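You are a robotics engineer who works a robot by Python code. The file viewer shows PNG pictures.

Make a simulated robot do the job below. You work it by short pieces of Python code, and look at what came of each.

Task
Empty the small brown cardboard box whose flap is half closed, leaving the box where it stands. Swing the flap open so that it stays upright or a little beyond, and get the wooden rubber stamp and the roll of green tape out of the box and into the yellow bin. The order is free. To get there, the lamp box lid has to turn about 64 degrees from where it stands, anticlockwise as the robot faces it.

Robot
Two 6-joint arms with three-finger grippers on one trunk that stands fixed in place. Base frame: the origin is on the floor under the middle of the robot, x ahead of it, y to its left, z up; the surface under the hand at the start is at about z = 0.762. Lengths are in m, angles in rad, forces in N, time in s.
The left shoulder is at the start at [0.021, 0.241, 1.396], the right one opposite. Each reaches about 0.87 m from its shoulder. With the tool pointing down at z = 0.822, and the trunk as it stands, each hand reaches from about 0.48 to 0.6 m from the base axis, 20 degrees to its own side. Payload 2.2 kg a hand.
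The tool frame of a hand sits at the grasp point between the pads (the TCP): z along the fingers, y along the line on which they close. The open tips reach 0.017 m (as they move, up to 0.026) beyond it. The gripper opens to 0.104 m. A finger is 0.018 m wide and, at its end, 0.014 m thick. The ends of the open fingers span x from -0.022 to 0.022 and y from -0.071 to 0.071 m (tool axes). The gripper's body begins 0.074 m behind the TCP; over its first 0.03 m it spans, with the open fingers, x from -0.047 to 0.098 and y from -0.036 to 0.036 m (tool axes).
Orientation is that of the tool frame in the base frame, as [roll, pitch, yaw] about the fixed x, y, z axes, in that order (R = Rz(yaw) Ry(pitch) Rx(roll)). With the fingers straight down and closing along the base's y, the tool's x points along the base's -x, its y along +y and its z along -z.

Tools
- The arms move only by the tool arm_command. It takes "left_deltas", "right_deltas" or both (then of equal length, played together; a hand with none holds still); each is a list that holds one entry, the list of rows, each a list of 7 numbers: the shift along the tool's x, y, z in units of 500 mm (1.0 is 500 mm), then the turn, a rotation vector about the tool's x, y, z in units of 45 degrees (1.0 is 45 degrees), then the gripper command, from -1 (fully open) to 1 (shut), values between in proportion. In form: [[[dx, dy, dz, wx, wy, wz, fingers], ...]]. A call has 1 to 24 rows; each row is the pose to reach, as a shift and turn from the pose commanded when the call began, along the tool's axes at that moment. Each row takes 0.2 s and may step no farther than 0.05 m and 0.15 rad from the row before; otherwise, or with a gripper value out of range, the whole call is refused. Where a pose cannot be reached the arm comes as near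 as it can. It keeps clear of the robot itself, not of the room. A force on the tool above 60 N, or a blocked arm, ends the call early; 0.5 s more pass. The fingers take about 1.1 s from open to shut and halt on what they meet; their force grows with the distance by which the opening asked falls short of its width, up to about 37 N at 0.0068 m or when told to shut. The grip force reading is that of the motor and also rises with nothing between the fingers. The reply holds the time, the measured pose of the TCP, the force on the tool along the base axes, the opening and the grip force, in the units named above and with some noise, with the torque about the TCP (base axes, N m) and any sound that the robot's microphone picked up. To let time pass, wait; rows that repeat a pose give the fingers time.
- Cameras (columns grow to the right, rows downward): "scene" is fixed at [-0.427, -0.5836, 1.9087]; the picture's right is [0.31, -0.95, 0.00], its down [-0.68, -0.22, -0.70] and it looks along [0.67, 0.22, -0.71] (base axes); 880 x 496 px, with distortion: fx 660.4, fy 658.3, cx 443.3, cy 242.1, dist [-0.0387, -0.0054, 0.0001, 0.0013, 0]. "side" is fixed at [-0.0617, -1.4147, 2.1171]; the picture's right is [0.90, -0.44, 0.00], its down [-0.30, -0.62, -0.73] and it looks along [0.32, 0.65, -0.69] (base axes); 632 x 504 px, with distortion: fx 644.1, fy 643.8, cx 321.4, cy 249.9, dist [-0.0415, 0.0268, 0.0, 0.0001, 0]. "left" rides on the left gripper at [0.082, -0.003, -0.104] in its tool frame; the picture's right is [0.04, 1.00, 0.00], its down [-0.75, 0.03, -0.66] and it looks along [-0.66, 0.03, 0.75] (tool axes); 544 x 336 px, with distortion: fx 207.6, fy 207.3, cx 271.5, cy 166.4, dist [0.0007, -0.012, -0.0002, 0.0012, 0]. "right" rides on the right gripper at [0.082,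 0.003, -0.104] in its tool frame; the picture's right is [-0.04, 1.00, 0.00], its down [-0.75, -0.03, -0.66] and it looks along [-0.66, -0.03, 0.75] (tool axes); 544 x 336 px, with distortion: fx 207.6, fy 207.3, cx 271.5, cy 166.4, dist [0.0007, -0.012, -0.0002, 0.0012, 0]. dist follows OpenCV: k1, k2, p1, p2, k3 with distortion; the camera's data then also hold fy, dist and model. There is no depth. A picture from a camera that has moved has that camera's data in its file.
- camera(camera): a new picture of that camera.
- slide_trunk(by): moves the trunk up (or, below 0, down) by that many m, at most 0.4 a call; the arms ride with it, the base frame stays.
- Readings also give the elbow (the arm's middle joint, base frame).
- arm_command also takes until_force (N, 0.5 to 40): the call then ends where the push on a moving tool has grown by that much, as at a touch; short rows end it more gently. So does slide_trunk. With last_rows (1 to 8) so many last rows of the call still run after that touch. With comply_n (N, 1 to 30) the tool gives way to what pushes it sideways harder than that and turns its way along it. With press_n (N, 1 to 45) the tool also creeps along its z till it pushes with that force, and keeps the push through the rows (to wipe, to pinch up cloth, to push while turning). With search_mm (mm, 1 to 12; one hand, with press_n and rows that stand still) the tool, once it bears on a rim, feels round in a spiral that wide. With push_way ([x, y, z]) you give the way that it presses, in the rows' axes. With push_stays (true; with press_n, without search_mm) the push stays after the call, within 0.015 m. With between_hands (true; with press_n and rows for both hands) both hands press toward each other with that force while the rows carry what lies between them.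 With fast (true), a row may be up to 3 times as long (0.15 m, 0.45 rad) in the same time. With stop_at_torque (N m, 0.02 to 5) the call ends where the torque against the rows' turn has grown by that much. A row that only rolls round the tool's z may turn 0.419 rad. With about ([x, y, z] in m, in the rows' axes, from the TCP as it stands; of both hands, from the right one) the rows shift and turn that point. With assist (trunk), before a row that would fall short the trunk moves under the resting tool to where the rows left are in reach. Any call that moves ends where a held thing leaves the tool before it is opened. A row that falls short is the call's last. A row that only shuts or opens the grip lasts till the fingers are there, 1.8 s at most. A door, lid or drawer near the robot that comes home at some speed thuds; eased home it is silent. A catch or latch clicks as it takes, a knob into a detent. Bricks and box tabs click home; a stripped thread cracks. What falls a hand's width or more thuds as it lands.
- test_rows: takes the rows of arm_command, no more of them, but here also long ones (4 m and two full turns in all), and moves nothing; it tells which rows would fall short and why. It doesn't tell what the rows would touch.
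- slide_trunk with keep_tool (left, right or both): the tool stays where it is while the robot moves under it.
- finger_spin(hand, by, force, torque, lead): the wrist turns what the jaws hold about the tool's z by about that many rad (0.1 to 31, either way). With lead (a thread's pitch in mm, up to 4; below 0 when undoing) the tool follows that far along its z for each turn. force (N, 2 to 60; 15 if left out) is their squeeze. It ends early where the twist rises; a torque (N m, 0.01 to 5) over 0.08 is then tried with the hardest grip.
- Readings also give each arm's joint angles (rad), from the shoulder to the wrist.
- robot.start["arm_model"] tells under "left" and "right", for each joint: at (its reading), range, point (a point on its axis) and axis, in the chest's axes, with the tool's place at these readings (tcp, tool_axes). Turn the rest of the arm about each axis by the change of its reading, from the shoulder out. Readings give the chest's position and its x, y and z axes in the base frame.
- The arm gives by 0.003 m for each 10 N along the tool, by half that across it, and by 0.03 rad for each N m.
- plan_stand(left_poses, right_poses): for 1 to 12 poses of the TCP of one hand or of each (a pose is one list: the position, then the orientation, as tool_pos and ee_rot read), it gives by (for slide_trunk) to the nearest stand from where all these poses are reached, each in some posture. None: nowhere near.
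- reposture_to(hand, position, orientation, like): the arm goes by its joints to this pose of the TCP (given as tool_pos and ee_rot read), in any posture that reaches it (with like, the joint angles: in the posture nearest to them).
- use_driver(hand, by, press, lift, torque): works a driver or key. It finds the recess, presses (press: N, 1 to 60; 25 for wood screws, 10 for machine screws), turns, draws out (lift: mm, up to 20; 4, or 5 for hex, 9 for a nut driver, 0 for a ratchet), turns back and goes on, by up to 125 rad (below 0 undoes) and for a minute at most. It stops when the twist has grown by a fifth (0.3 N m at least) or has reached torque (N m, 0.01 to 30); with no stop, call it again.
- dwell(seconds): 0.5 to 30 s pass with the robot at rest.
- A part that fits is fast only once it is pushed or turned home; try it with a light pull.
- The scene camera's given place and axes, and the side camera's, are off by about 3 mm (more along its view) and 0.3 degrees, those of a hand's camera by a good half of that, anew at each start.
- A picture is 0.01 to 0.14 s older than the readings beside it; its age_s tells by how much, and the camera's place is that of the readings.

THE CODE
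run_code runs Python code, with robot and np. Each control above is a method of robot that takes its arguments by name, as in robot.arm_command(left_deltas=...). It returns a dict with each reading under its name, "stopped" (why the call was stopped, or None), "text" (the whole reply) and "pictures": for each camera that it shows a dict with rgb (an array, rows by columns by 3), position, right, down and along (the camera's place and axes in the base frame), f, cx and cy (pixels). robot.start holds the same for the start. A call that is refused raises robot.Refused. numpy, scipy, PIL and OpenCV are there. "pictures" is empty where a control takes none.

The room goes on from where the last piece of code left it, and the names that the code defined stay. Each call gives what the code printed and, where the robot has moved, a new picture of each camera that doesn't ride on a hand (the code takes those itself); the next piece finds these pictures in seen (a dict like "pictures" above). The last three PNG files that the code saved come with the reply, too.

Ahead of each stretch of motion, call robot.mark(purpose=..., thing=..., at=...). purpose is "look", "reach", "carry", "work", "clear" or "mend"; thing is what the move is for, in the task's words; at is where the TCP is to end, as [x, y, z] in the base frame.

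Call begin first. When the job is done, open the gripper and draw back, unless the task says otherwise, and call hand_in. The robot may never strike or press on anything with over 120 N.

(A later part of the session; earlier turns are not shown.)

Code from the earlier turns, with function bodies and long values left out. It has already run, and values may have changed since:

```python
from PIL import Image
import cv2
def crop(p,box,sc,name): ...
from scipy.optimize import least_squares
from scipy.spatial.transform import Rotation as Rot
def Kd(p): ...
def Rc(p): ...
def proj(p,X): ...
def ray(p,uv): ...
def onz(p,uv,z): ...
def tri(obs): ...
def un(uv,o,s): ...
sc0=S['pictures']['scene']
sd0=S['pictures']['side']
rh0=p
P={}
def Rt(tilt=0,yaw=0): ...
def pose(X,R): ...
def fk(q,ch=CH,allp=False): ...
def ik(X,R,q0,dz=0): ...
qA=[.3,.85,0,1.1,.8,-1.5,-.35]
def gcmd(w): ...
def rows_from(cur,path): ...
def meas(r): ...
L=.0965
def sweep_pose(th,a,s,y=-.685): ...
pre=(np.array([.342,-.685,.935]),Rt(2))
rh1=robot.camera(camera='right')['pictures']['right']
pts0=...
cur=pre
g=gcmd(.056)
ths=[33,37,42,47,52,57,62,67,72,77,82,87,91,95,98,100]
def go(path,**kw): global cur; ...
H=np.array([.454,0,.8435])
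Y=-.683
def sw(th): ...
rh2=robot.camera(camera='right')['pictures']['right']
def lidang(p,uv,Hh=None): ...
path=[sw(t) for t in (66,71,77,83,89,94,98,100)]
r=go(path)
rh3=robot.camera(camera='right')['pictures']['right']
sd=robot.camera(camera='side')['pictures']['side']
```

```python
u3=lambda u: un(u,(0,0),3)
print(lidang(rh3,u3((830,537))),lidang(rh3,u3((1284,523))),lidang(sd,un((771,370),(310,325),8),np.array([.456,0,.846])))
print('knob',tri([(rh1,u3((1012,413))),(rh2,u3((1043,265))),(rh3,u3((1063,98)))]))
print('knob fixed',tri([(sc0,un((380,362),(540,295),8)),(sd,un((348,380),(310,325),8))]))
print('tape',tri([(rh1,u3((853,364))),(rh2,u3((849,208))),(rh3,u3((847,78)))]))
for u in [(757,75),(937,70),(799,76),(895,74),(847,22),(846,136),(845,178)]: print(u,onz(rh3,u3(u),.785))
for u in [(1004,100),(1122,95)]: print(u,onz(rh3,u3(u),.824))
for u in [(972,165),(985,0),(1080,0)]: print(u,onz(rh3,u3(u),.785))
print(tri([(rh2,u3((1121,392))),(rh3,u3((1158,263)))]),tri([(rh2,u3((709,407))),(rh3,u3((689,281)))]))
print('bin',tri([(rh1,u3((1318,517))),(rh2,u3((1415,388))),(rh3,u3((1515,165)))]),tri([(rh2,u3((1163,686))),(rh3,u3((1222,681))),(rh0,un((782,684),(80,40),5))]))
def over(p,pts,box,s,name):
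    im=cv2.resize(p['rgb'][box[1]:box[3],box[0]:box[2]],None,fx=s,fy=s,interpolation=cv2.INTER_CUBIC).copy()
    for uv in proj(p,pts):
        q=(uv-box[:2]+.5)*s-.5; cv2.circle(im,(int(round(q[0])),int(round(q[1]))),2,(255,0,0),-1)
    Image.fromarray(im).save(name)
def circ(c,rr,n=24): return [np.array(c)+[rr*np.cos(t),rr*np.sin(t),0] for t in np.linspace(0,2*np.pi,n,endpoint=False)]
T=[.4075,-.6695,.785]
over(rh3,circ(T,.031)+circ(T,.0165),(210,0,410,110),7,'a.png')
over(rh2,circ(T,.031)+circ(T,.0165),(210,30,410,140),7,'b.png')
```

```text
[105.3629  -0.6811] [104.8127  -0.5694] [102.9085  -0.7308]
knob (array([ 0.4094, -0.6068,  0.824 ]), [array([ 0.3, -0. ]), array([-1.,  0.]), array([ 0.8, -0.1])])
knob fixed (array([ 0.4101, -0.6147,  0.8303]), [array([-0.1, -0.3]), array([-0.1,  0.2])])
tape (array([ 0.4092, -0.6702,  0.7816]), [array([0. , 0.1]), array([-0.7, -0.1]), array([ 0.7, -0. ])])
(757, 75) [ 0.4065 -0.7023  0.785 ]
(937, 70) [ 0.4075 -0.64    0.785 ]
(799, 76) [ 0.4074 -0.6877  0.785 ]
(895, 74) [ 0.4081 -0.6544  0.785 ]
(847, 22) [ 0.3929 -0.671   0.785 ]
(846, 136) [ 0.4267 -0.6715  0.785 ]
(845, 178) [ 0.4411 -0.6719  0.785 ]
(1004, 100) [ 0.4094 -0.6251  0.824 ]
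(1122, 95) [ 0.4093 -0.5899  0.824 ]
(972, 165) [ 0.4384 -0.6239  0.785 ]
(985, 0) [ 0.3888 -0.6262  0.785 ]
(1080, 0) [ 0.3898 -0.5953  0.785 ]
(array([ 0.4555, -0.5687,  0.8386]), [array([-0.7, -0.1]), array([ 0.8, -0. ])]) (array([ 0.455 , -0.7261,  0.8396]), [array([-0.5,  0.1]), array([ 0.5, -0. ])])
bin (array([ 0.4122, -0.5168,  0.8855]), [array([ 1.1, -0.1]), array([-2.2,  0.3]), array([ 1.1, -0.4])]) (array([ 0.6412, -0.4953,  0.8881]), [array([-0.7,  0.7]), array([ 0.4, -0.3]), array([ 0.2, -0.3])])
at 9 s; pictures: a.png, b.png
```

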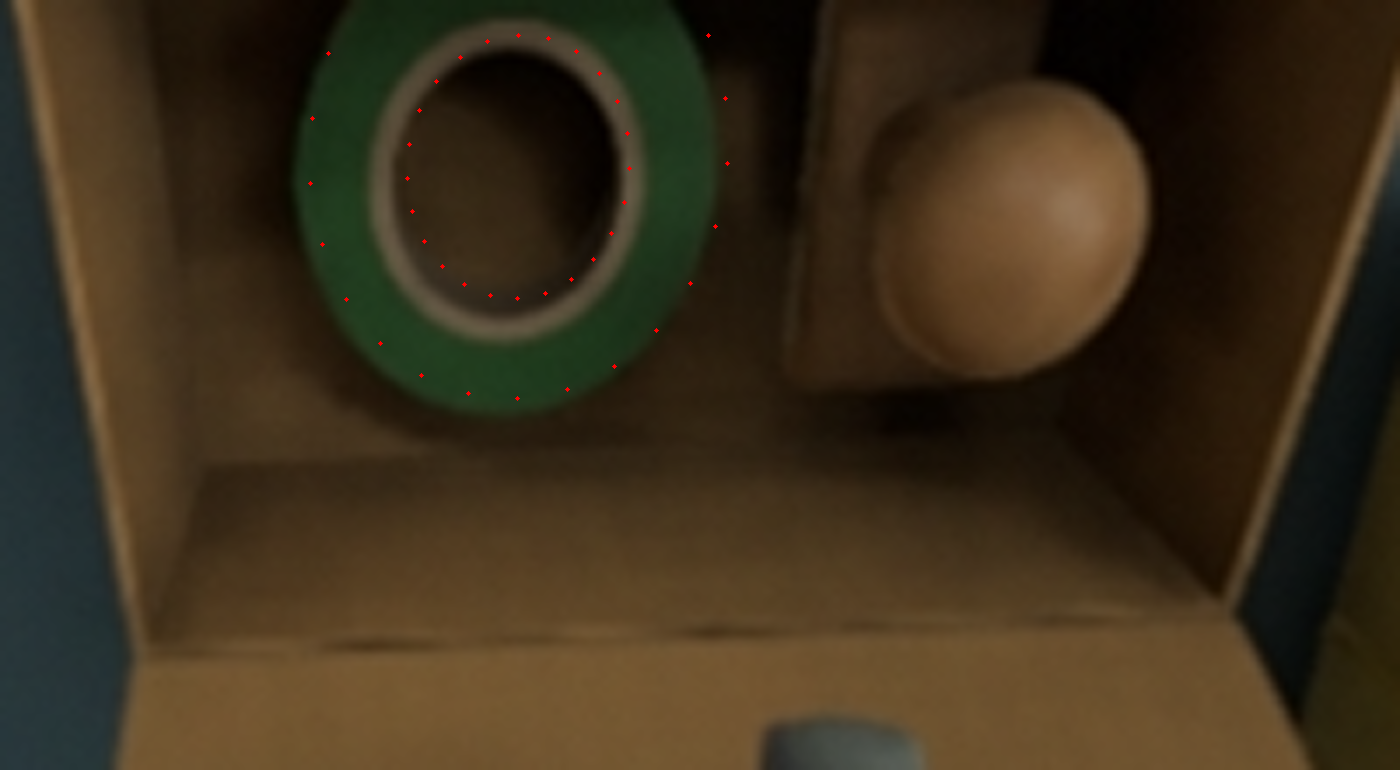

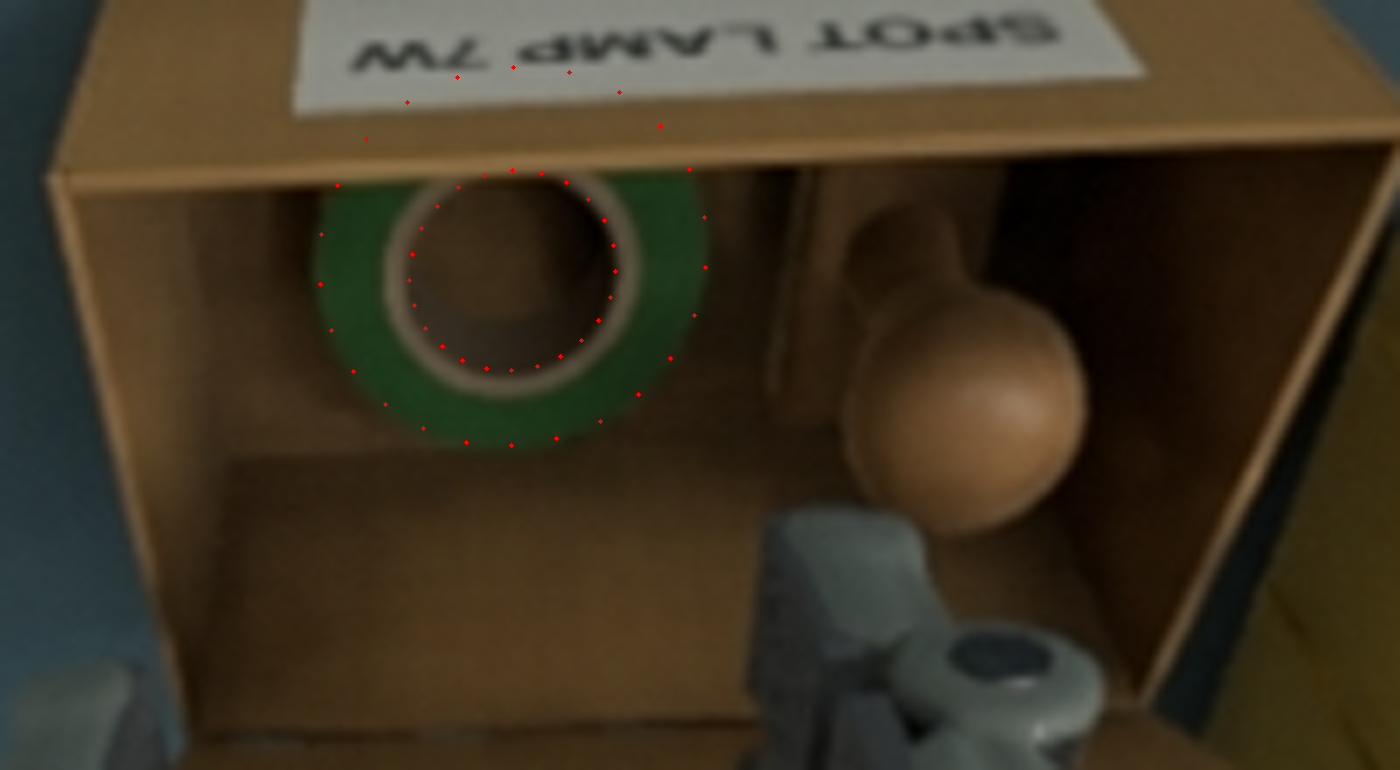

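```python
X3,R3=meas(r)
def toolpt(p,XR,uv,x):
    X,R=XR;o=R.T@(p['position']-X);v=R.T@ray(p,uv);return o+v*(x-o[0])/v[0]
for nm,u,x in [('disc1',(1058,373),.022),('out1',(1102,385),.020),('in1',(1013,380),.020),('tipin',(960,313),.021),('tipout',(1024,317),.021),('tip',(990,309),.021),('disc2',(1121,481),.022),('out2',(1176,497),.020),
 ('sdisc1',(607,447),.009),('sout1',(571,462),.007),('stipin',(693,376),.008),('stipout',(638,385),.008),('sdisc2',(561,562),.009),('sout2',(518,575),.007),('spadfar',(706,432),-.008)]:
    print(nm,toolpt(rh3,(X3,R3),u3(u),x))
crop(rh3,(160,90,400,220),6,'a.png')
```

```text
disc1 [ 0.022   0.0429 -0.0074]
out1 [ 0.02    0.0506 -0.0086]
in1 [ 0.02    0.0357 -0.0059]
tipin [0.021  0.0307 0.0204]
tipout [0.021  0.0433 0.0173]
tip [0.021  0.0373 0.0217]
disc2 [ 0.022   0.0429 -0.0373]
out2 [ 0.02    0.0505 -0.0388]
sdisc1 [ 0.009  -0.0407 -0.007 ]
sout1 [ 0.007  -0.0478 -0.0088]
stipin [ 0.008  -0.0282  0.021 ]
stipout [ 0.008  -0.0402  0.0178]
sdisc2 [ 0.009  -0.0402 -0.0374]
sout2 [ 0.007  -0.0476 -0.0381]
spadfar [-0.008  -0.0278  0.0217]
at 9 s; pictures: a.png
```

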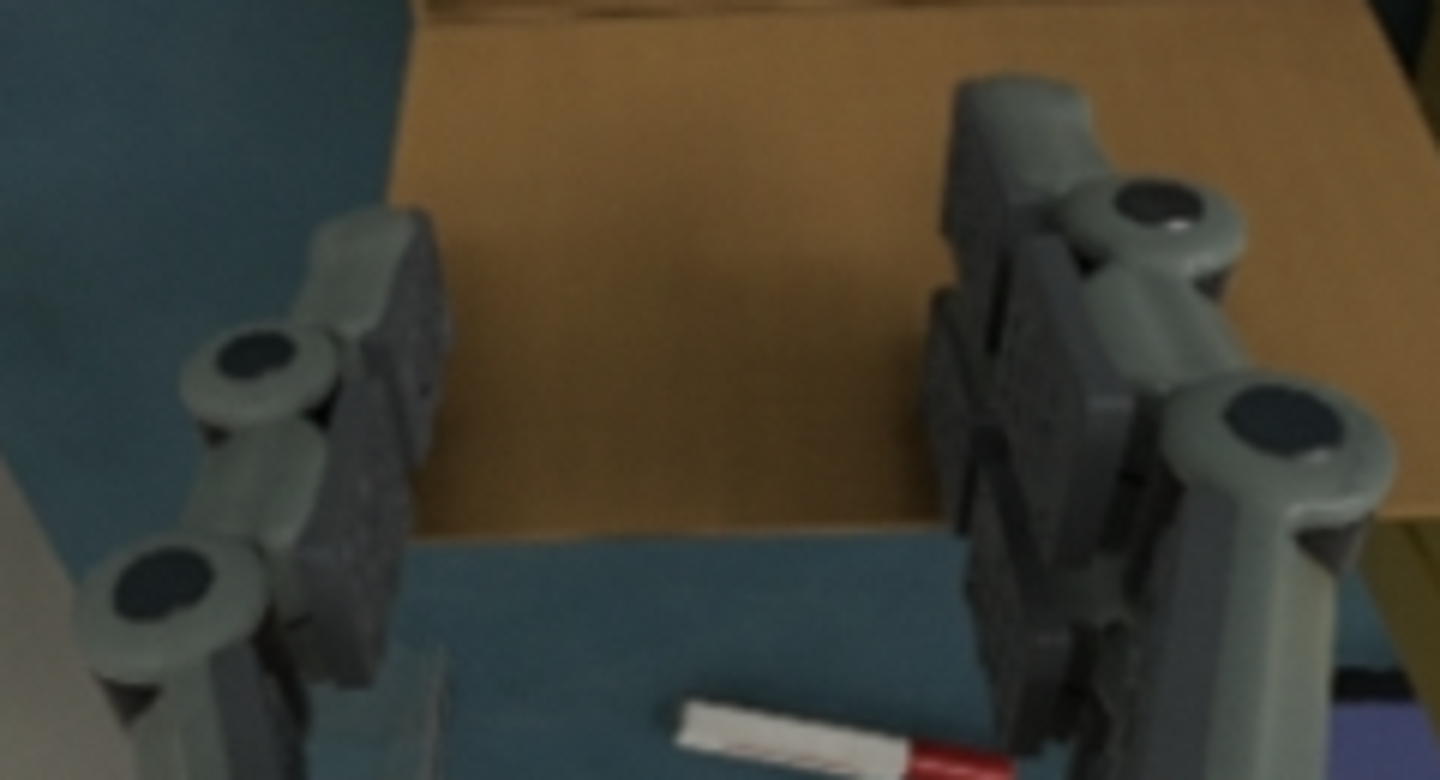

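```python
KN=np.array([.4094,-.6075,.824])
gs=gcmd(.042)
yaws=[2,7,14,22,30,38,46,54,62,70,78,85,90]
xs=[.444,.435,.425,.417,.412,.4094]+[.4094]*7
ys=np.interp(yaws,[0,90],[Y,KN[1]])
zs=np.interp(yaws,[0,22,90],[.9434,.94,.885])
ts=np.interp(yaws,[0,30],[3,0])
pathS=[(np.array([x,y,z]),Rt(t,w),gs if i>1 else g) for i,(x,y,z,t,w) in enumerate(zip(xs,ys,zs,ts,yaws))]
print(robot.test_rows(right_deltas=[rows_from(cur,pathS+[(KN+[0,0,.012],Rt(0,90),gs)])])['text'])
robot.mark(purpose='reach',thing='wooden rubber stamp',at=(KN+[0,0,.012]).tolist())
r=go(pathS[:4])
rh4=robot.camera(camera='right')['pictures']['right']
crop(rh4,(0,0,544,336),3,'a.png')
sd=robot.camera(camera='side')['pictures']['side']
crop(sd,(310,325,430,445),8,'b.png')
```

```text
every row is in reach
stopped None | cmd [ 0.417  -0.6645  0.94  ] meas [ 0.416  -0.6656  0.94  ] roterr [-0.0042 -0.0018  0.0036]
time: 10.2
right_tool_pos: [0.416, -0.6656, 0.94]
right_ee_rot: [-3.137, 0.014, -2.754]
right_contact_force: [0.7, -0.4, 0.2]
right_torque: [0.02, 0.01, 0.01]
right_gripper_width: 0.0417
right_grasp_force: 0.0
right_joint angles: [0.417, 0.953, 0.0, 1.077, 0.862, -1.648, -0.785]
right_elbow: [0.1328, -0.5213, 1.1459]
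right joints allow a turn about the tool's z of: [3.665, -2.094]
chest position: [0.0055, -0.0002, 1.3157]
at 10 s; pictures: scene, side, a.png, b.png
```

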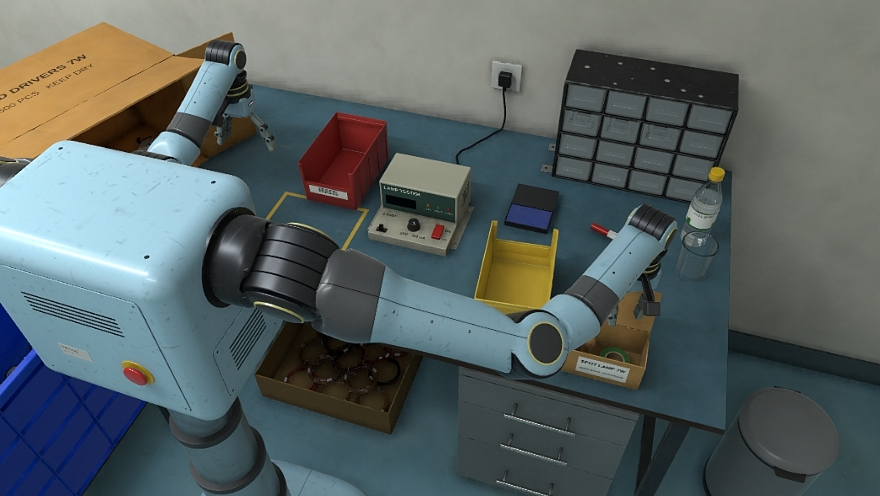

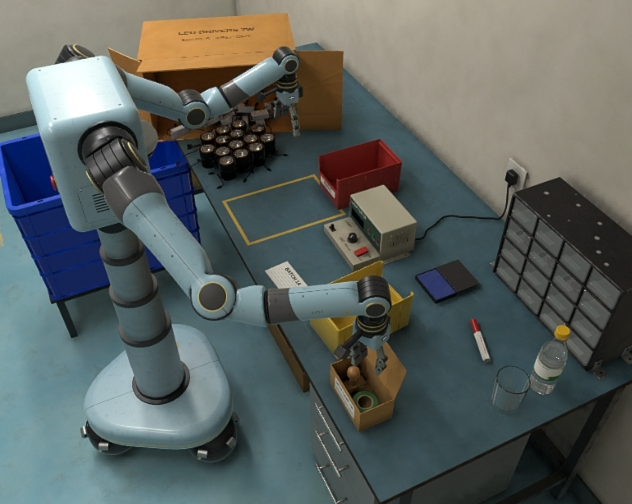

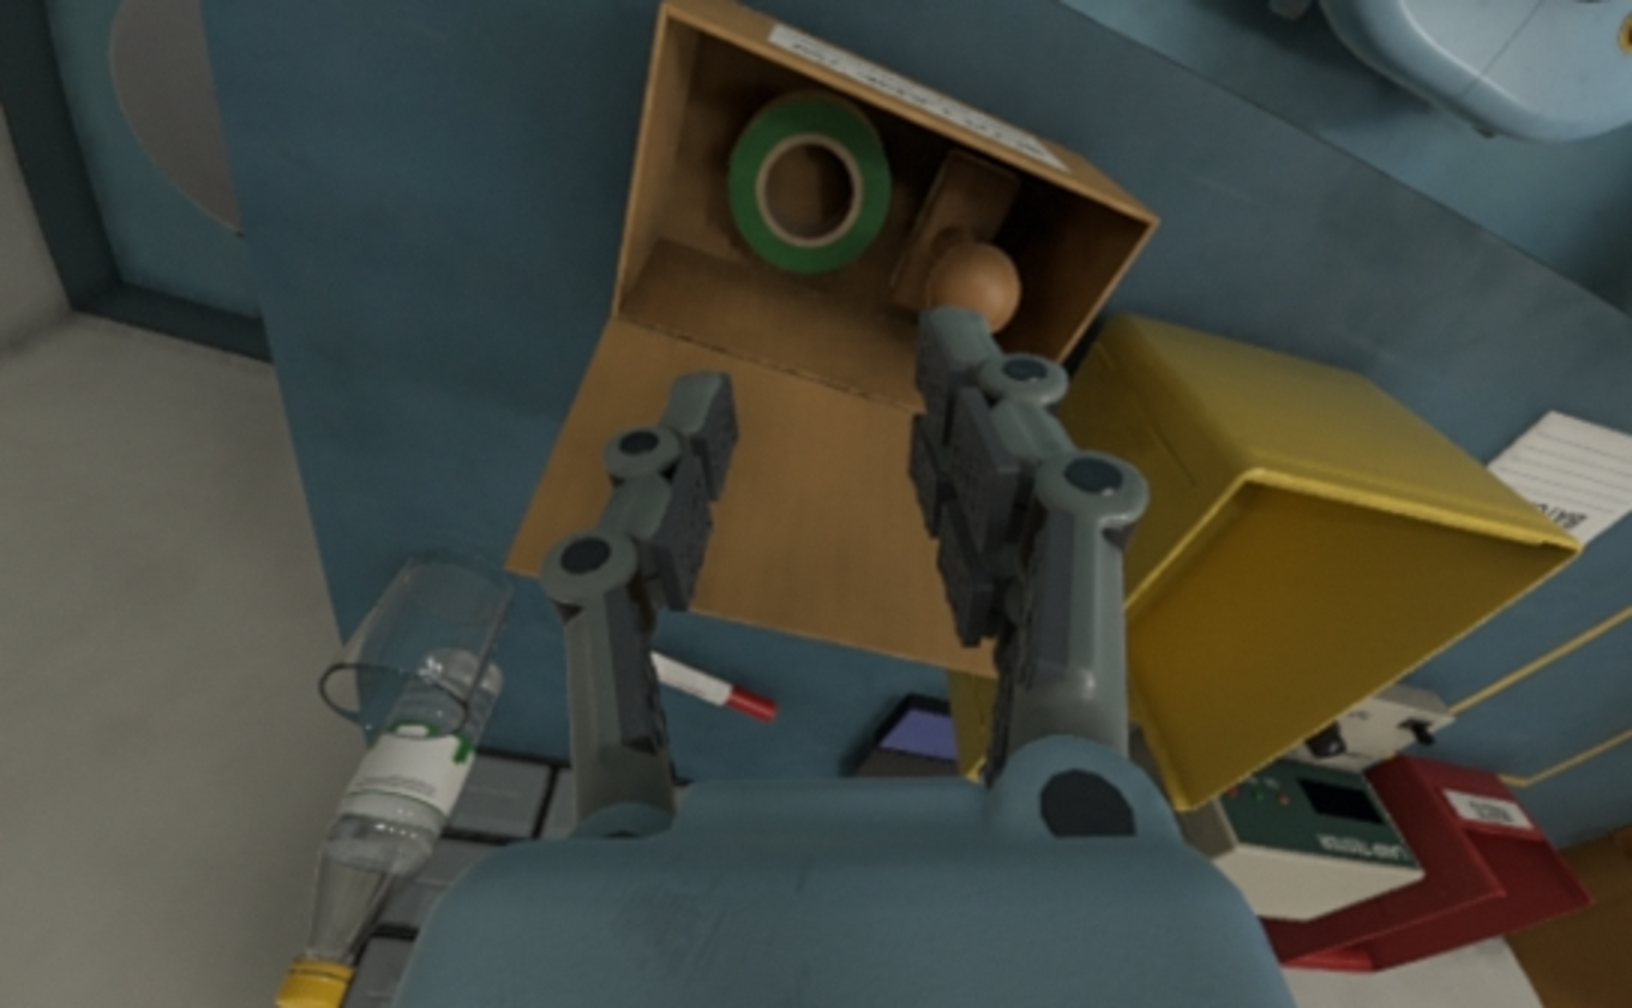

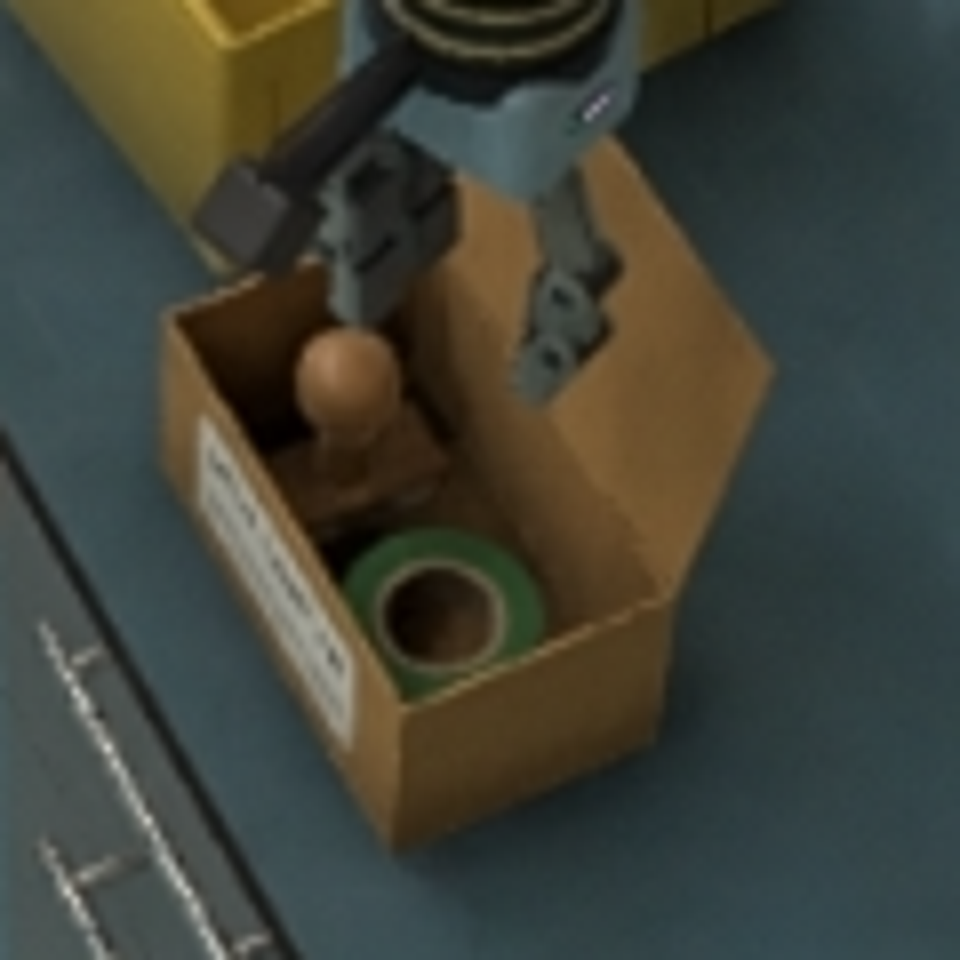

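```python
print(lidang(rh4,u3((505,570))),lidang(sd,un((774,370),(310,325),8),np.array([.456,0,.846])))
r=go(pathS[4:])
rh5=robot.camera(camera='right')['pictures']['right'];XR5=meas(r)
crop(rh5,(0,0,544,336),3,'a.png')
sd=robot.camera(camera='side')['pictures']['side']
crop(sd,(310,325,430,445),8,'b.png')
```

```text
[102.8277  -0.7256] [103.4204  -0.7311]
stopped None | cmd [ 0.4094 -0.6075  0.885 ] meas [ 0.4099 -0.6079  0.884 ] roterr [ 0.001  -0.0006  0.0028]
time: 12.6
right_tool_pos: [0.4099, -0.6079, 0.884]
right_ee_rot: [-3.141, 0.001, -1.568]
right_contact_force: [-0.2, 0.0, 0.1]
right_torque: [-0.01, 0.01, -0.01]
right_gripper_width: 0.0417
right_grasp_force: 0.0
right_joint angles: [0.269, 0.874, 0.0, 1.23, 0.84, -1.595, -1.833]
right_elbow: [0.1089, -0.5033, 1.1099]
right joints allow a turn about the tool's z of: [4.712, -1.047]
chest position: [0.0055, -0.0003, 1.3158]
at 13 s; pictures: scene, side, a.png, b.png
```

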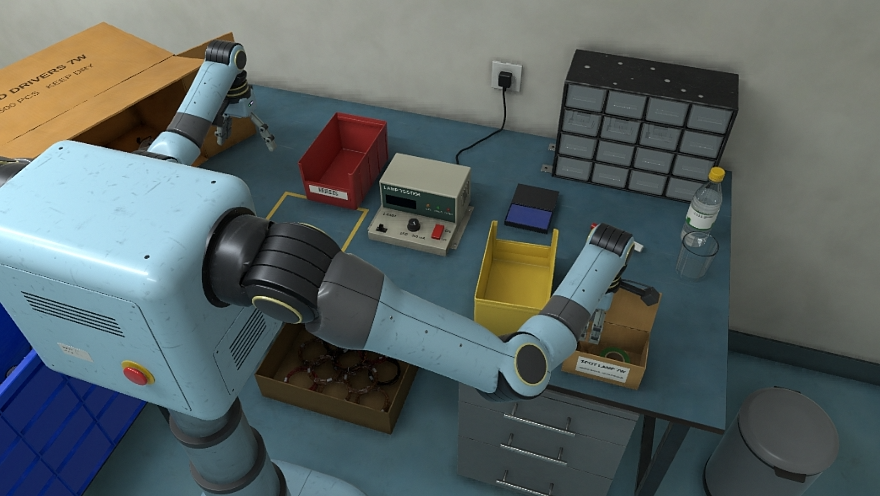

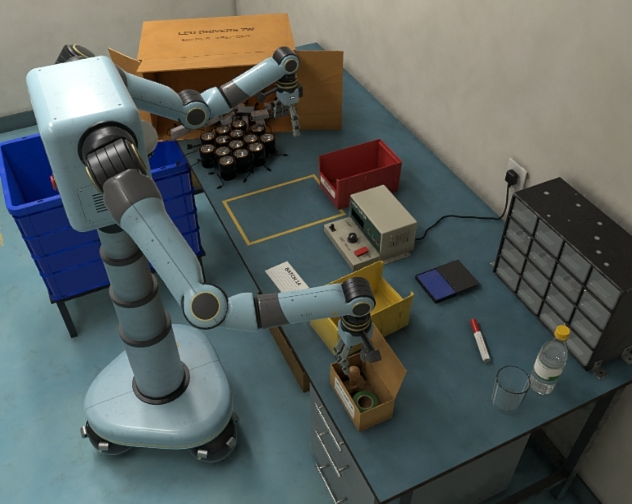

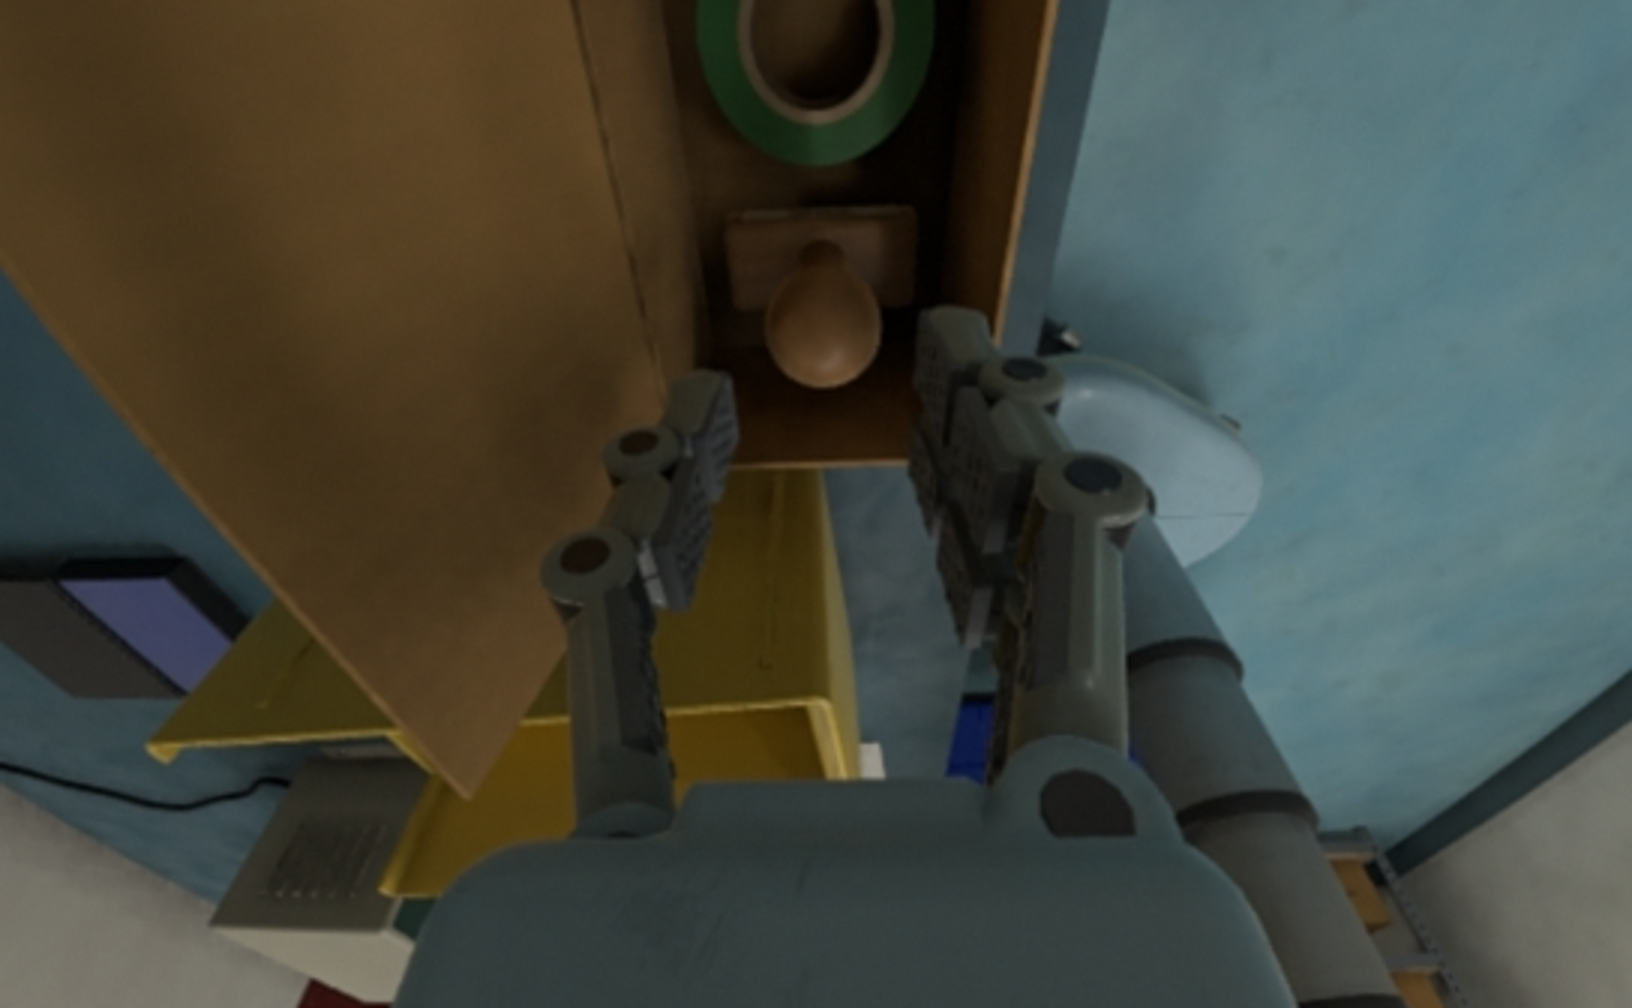

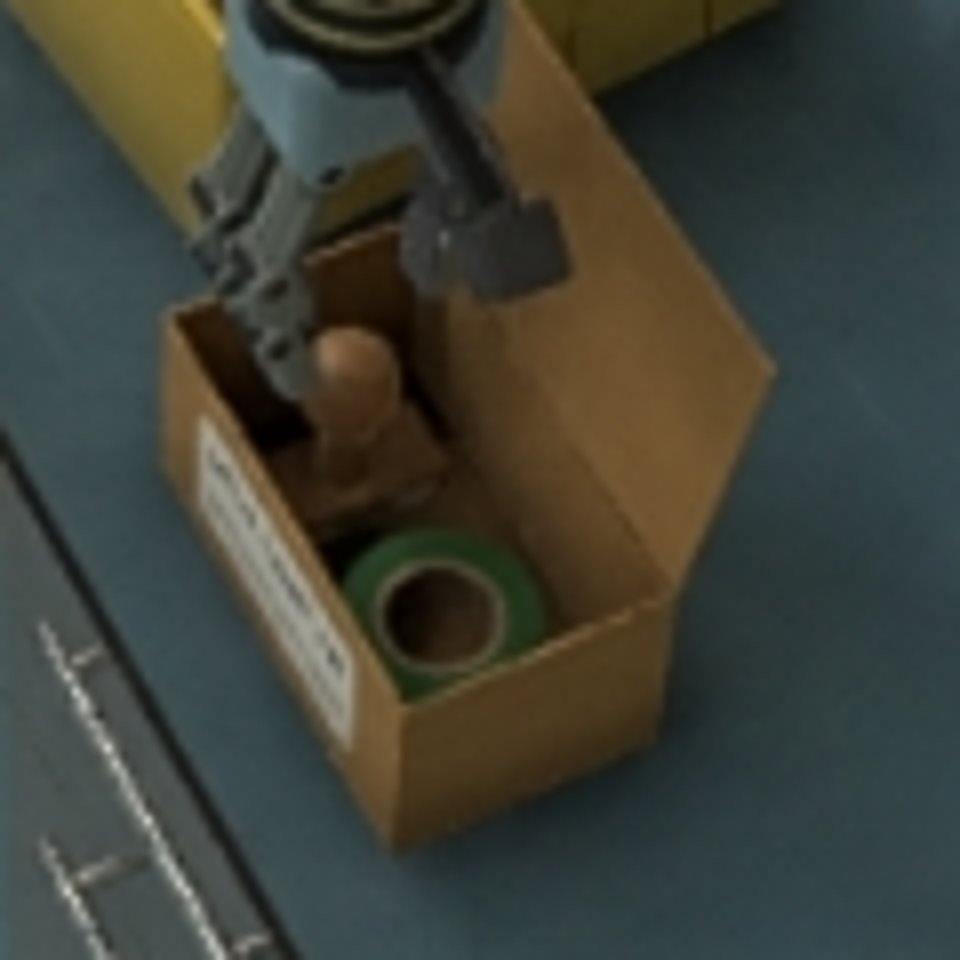

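```python
print('knob',tri([(rh1,u3((1012,413))),(rh2,u3((1043,265))),(rh3,u3((1063,98))),(rh4,u3((974,288))),(rh5,u3((823,326)))]))
for u in [(765,326),(881,324)]: print(onz(rh5,u3(u),.824))
for u in [(575,10),(655,360),(1046,10),(998,330),(820,462)]: print('rim',onz(rh5,u3(u),.841))
print('tape',tri([(rh2,u3((849,208))),(rh3,u3((847,78))),(rh4,u3((809,190))),(rh5,u3((815,30)))]))
for u in [(697,25),(934,20),(817,166),(817,109),(752,25),(879,25)]: print(onz(rh5,u3(u),.783))
print(lidang(rh5,u3((468,798))),tri([(rh5,u3((468,798))),(rh3,u3((1284,523)))]))
print('bin',tri([(rh5,u3((828,699))),(rh4,u3((1248,470))),(rh3,u3((1515,165)))]),tri([(rh5,u3((147,745))),(rh3,u3((1222,681))),(rh0,un((782,684),(80,40),5))]),onz(rh4,u3((1580,545)),.885),onz(rh5,u3((380,890)),.885))
```

```text
knob (array([ 0.4087, -0.6075,  0.8236]), [array([-0.3, -0.6]), array([-1.7, -0.7]), array([-0., -1.]), array([-1.1,  1.5]), array([0.2, 3.5])])
[ 0.4251 -0.6116  0.824 ]
[ 0.3925 -0.6109  0.824 ]
rim [ 0.4532 -0.6843  0.841 ]
rim [ 0.4531 -0.6112  0.841 ]
rim [ 0.3652 -0.6807  0.841 ]
rim [ 0.3643 -0.6163  0.841 ]
rim [ 0.4109 -0.5757  0.841 ]
tape (array([ 0.4085, -0.6715,  0.7817]), [array([-1.9, -0.6]), array([-0.5, -0.8]), array([-1.2,  1. ]), array([0.4, 5.5])])
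[ 0.4398 -0.6776  0.783 ]
[ 0.3774 -0.6762  0.783 ]
[ 0.4093 -0.6425  0.783 ]
[ 0.4088 -0.6571  0.783 ]
[ 0.4253 -0.677   0.783 ]
[ 0.3918 -0.6756  0.783 ]
[105.2155  -0.5703] (array([ 0.4806, -0.5678,  0.9353]), [array([ 0.5, -0.3]), array([-0.1,  0.4])])
bin (array([ 0.4112, -0.5184,  0.8859]), [array([-0.7,  0.5]), array([-0.3,  0.3]), array([ 0.3, -1.8])]) (array([ 0.6438, -0.4964,  0.8873]), [array([2.2, 0.7]), array([-1.4,  0.2]), array([0. , 0.2])]) [ 0.3958 -0.3706  0.885 ] [ 0.6404 -0.3466  0.885 ]
at 13 s; pictures: none, as the robot has not moved
```

```python
R90=Rt(0,90);G=np.array([.4094,-.610,.8355])
path=[(np.array([G[0],G[1],z]),R90,gs) for z in (.875,.862,.850,.841,.8355)]
gk=gcmd(.025)
path+=[(G,R90,gk)]
r=go(path)
rh6=robot.camera(camera='right')['pictures']['right']
crop(rh6,(0,0,544,336),3,'a.png')
sd=robot.camera(camera='side')['pictures']['side']
crop(sd,(310,325,430,445),8,'b.png')
```

```text
stopped None | cmd [ 0.4094 -0.61    0.8355] meas [ 0.4101 -0.6097  0.8353] roterr [0.001  0.0006 0.0008]
time: 15.1
right_tool_pos: [0.4101, -0.6097, 0.8353]
right_ee_rot: [3.141, 0.001, -1.57]
right_contact_force: [0.7, -0.1, -0.2]
right_torque: [-0.01, -0.01, 0.0]
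right_gripper_width: 0.0286
right_grasp_force: 10.3
right_joint angles: [0.297, 0.794, 0.0, 1.087, 0.759, -1.499, -1.909]
right_elbow: [0.1201, -0.4856, 1.0905]
right joints allow a turn about the tool's z of: [4.887, -1.047]
chest position: [0.0056, -0.0003, 1.3157]
at 15 s; pictures: scene, side, a.png, b.png
```

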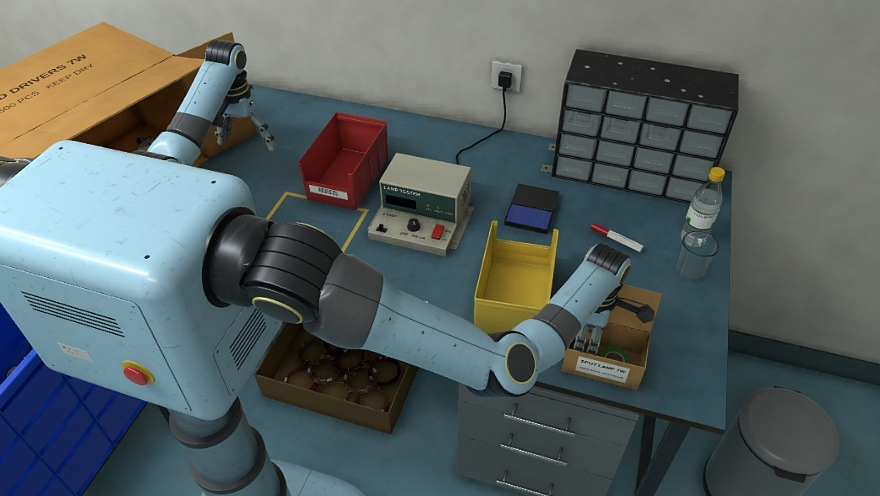

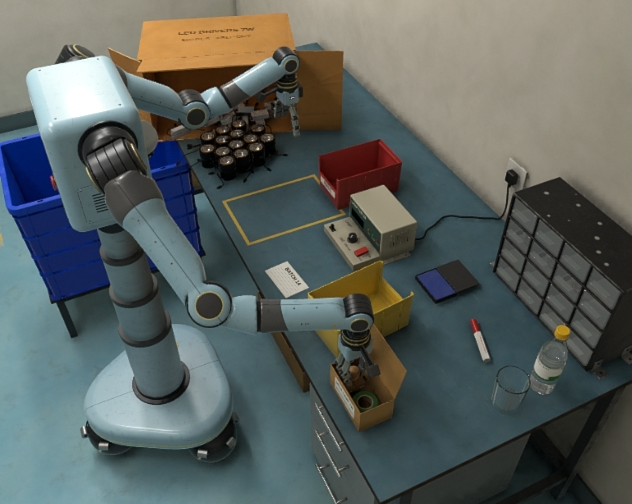

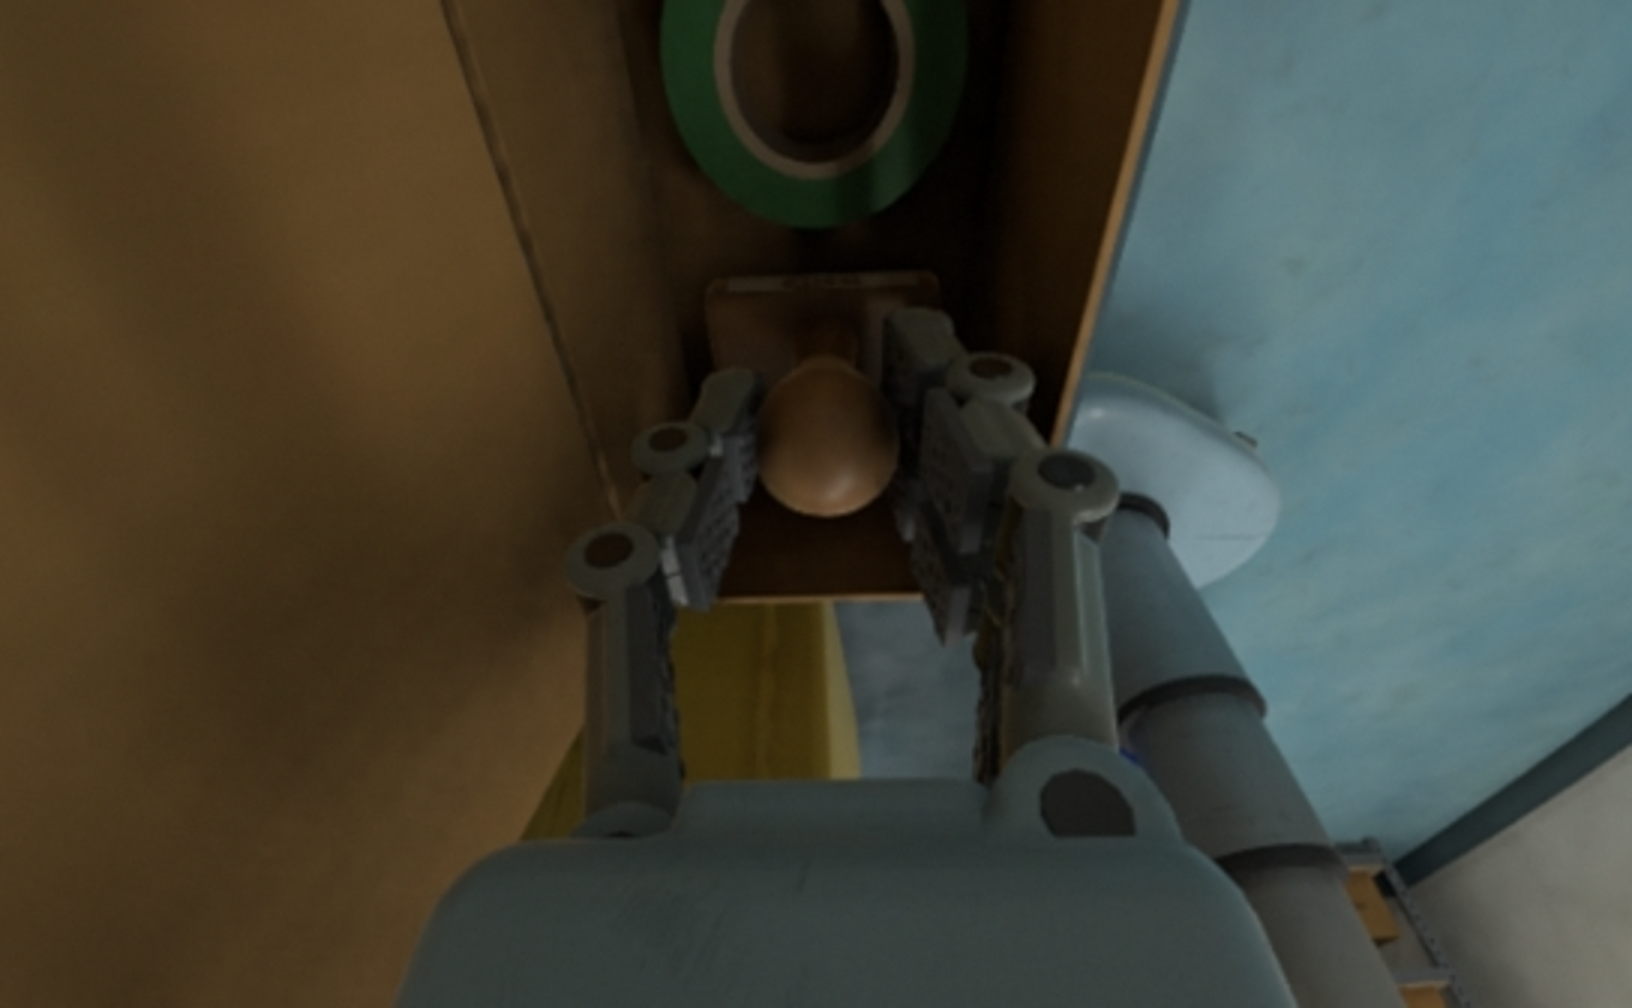

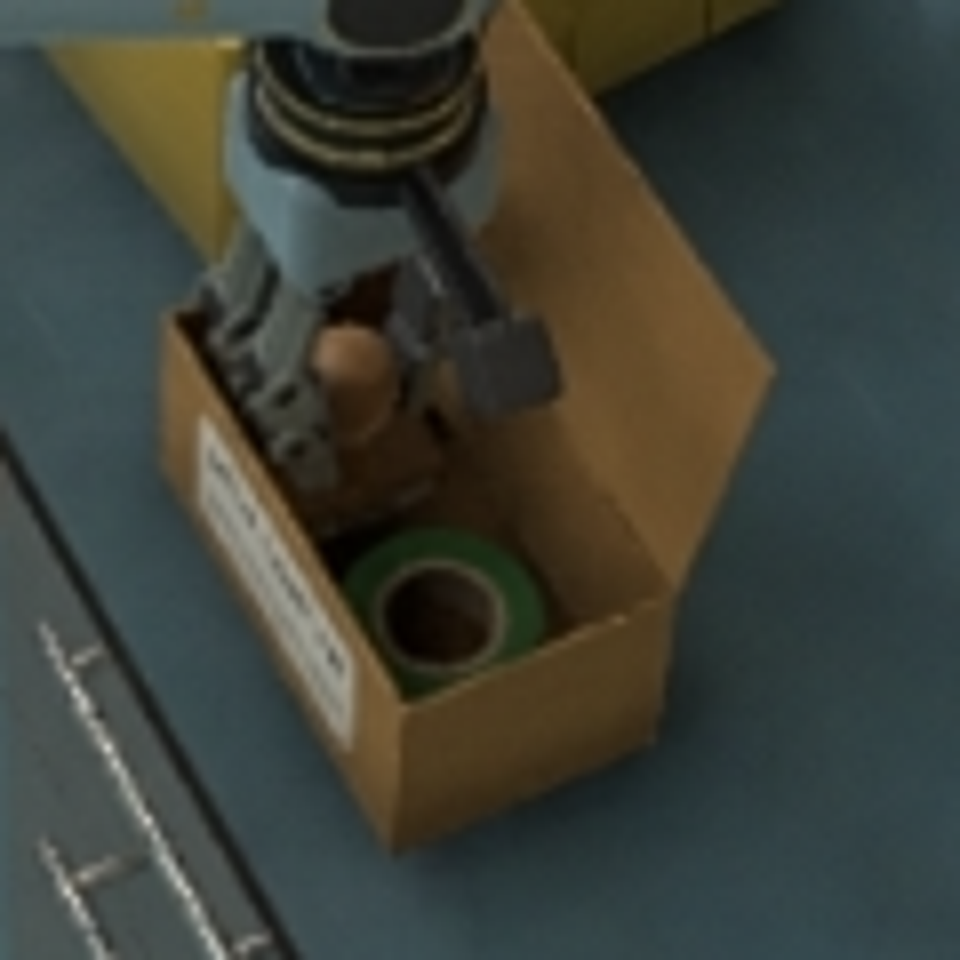

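```python
W=[(.4094,-.610,.845,0),(.4094,-.610,.870,0),(.4094,-.610,.902,0),(.410,-.607,.935,1),(.412,-.592,.964,3),(.418,-.563,.980,5),(.430,-.530,.983,7),(.445,-.497,.981,8),(.459,-.467,.971,7),(.468,-.447,.946,5),(.470,-.440,.912,2),(.470,-.440,.880,0),(.470,-.440,.858,0),(.470,-.440,.848,0)]
path=[(np.array(w[:3]),Rot.from_euler('y',-w[3],degrees=True).as_matrix()@R90,gk) for w in W]
t=robot.test_rows(right_deltas=[rows_from(cur,path)])['text'];print(t)
assert 'every row' in t
robot.mark(purpose='carry',thing='wooden rubber stamp',at=[.47,-.44,.837])
r=go(path)
if not r['stopped']:
    r=go([(np.array([.47,-.44,z]),R90,gk) for z in (.844,.841,.838,.836,.834,.832)],until_force=2.0)
rh7=robot.camera(camera='right')['pictures']['right']
crop(rh7,(0,0,544,336),3,'a.png')
```

```text
every row is in reach
stopped None | cmd [ 0.47  -0.44   0.848] meas [ 0.4713 -0.4403  0.8472] roterr [-0.002   0.0006 -0.0022]
time: 18.5
right_tool_pos: [0.4713, -0.4403, 0.8472]
right_ee_rot: [3.141, -0.002, -1.573]
right_contact_force: [0.4, 0.1, -0.7]
right_torque: [-0.02, -0.03, 0.0]
right_gripper_width: 0.0286
right_grasp_force: 10.6
right_joint angles: [0.36, 0.469, 0.0, 1.365, 0.445, -1.73, -1.663]
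right_elbow: [0.1556, -0.3935, 1.037]
right joints allow a turn about the tool's z of: [4.538, -1.222]
chest position: [0.0056, -0.0001, 1.3158]
stopped stopped in row 6 (right hand): the force on the tool changed by as much as was asked; the commanded pose now lies on the row's line, as far along as the tool got | cmd [ 0.47  -0.44   0.832] meas [ 0.4711 -0.4406  0.8363] roterr [-0.002   0.0006 -0.0022]
time: 20.1
right_tool_pos: [0.4711, -0.4406, 0.8363]
right_ee_rot: [3.141, -0.002, -1.573]
right_contact_force: [-0.3, -0.5, -0.1]
right_torque: [0.0, 0.02, 0.01]
right_gripper_width: 0.0286
right_grasp_force: 10.7
right_joint angles: [0.358, 0.461, 0.0, 1.339, 0.435, -1.7, -1.674]
right_elbow: [0.156, -0.394, 1.0381]
right joints allow a turn about the tool's z of: [4.538, -1.222]
chest position: [0.0055, 0.0, 1.3157]
stopped in row 6 (right hand): the force on the tool changed by as much as was asked; the commanded pose now lies on the row's line, as far along as the tool got
at 20 s; pictures: scene, side, a.png
```

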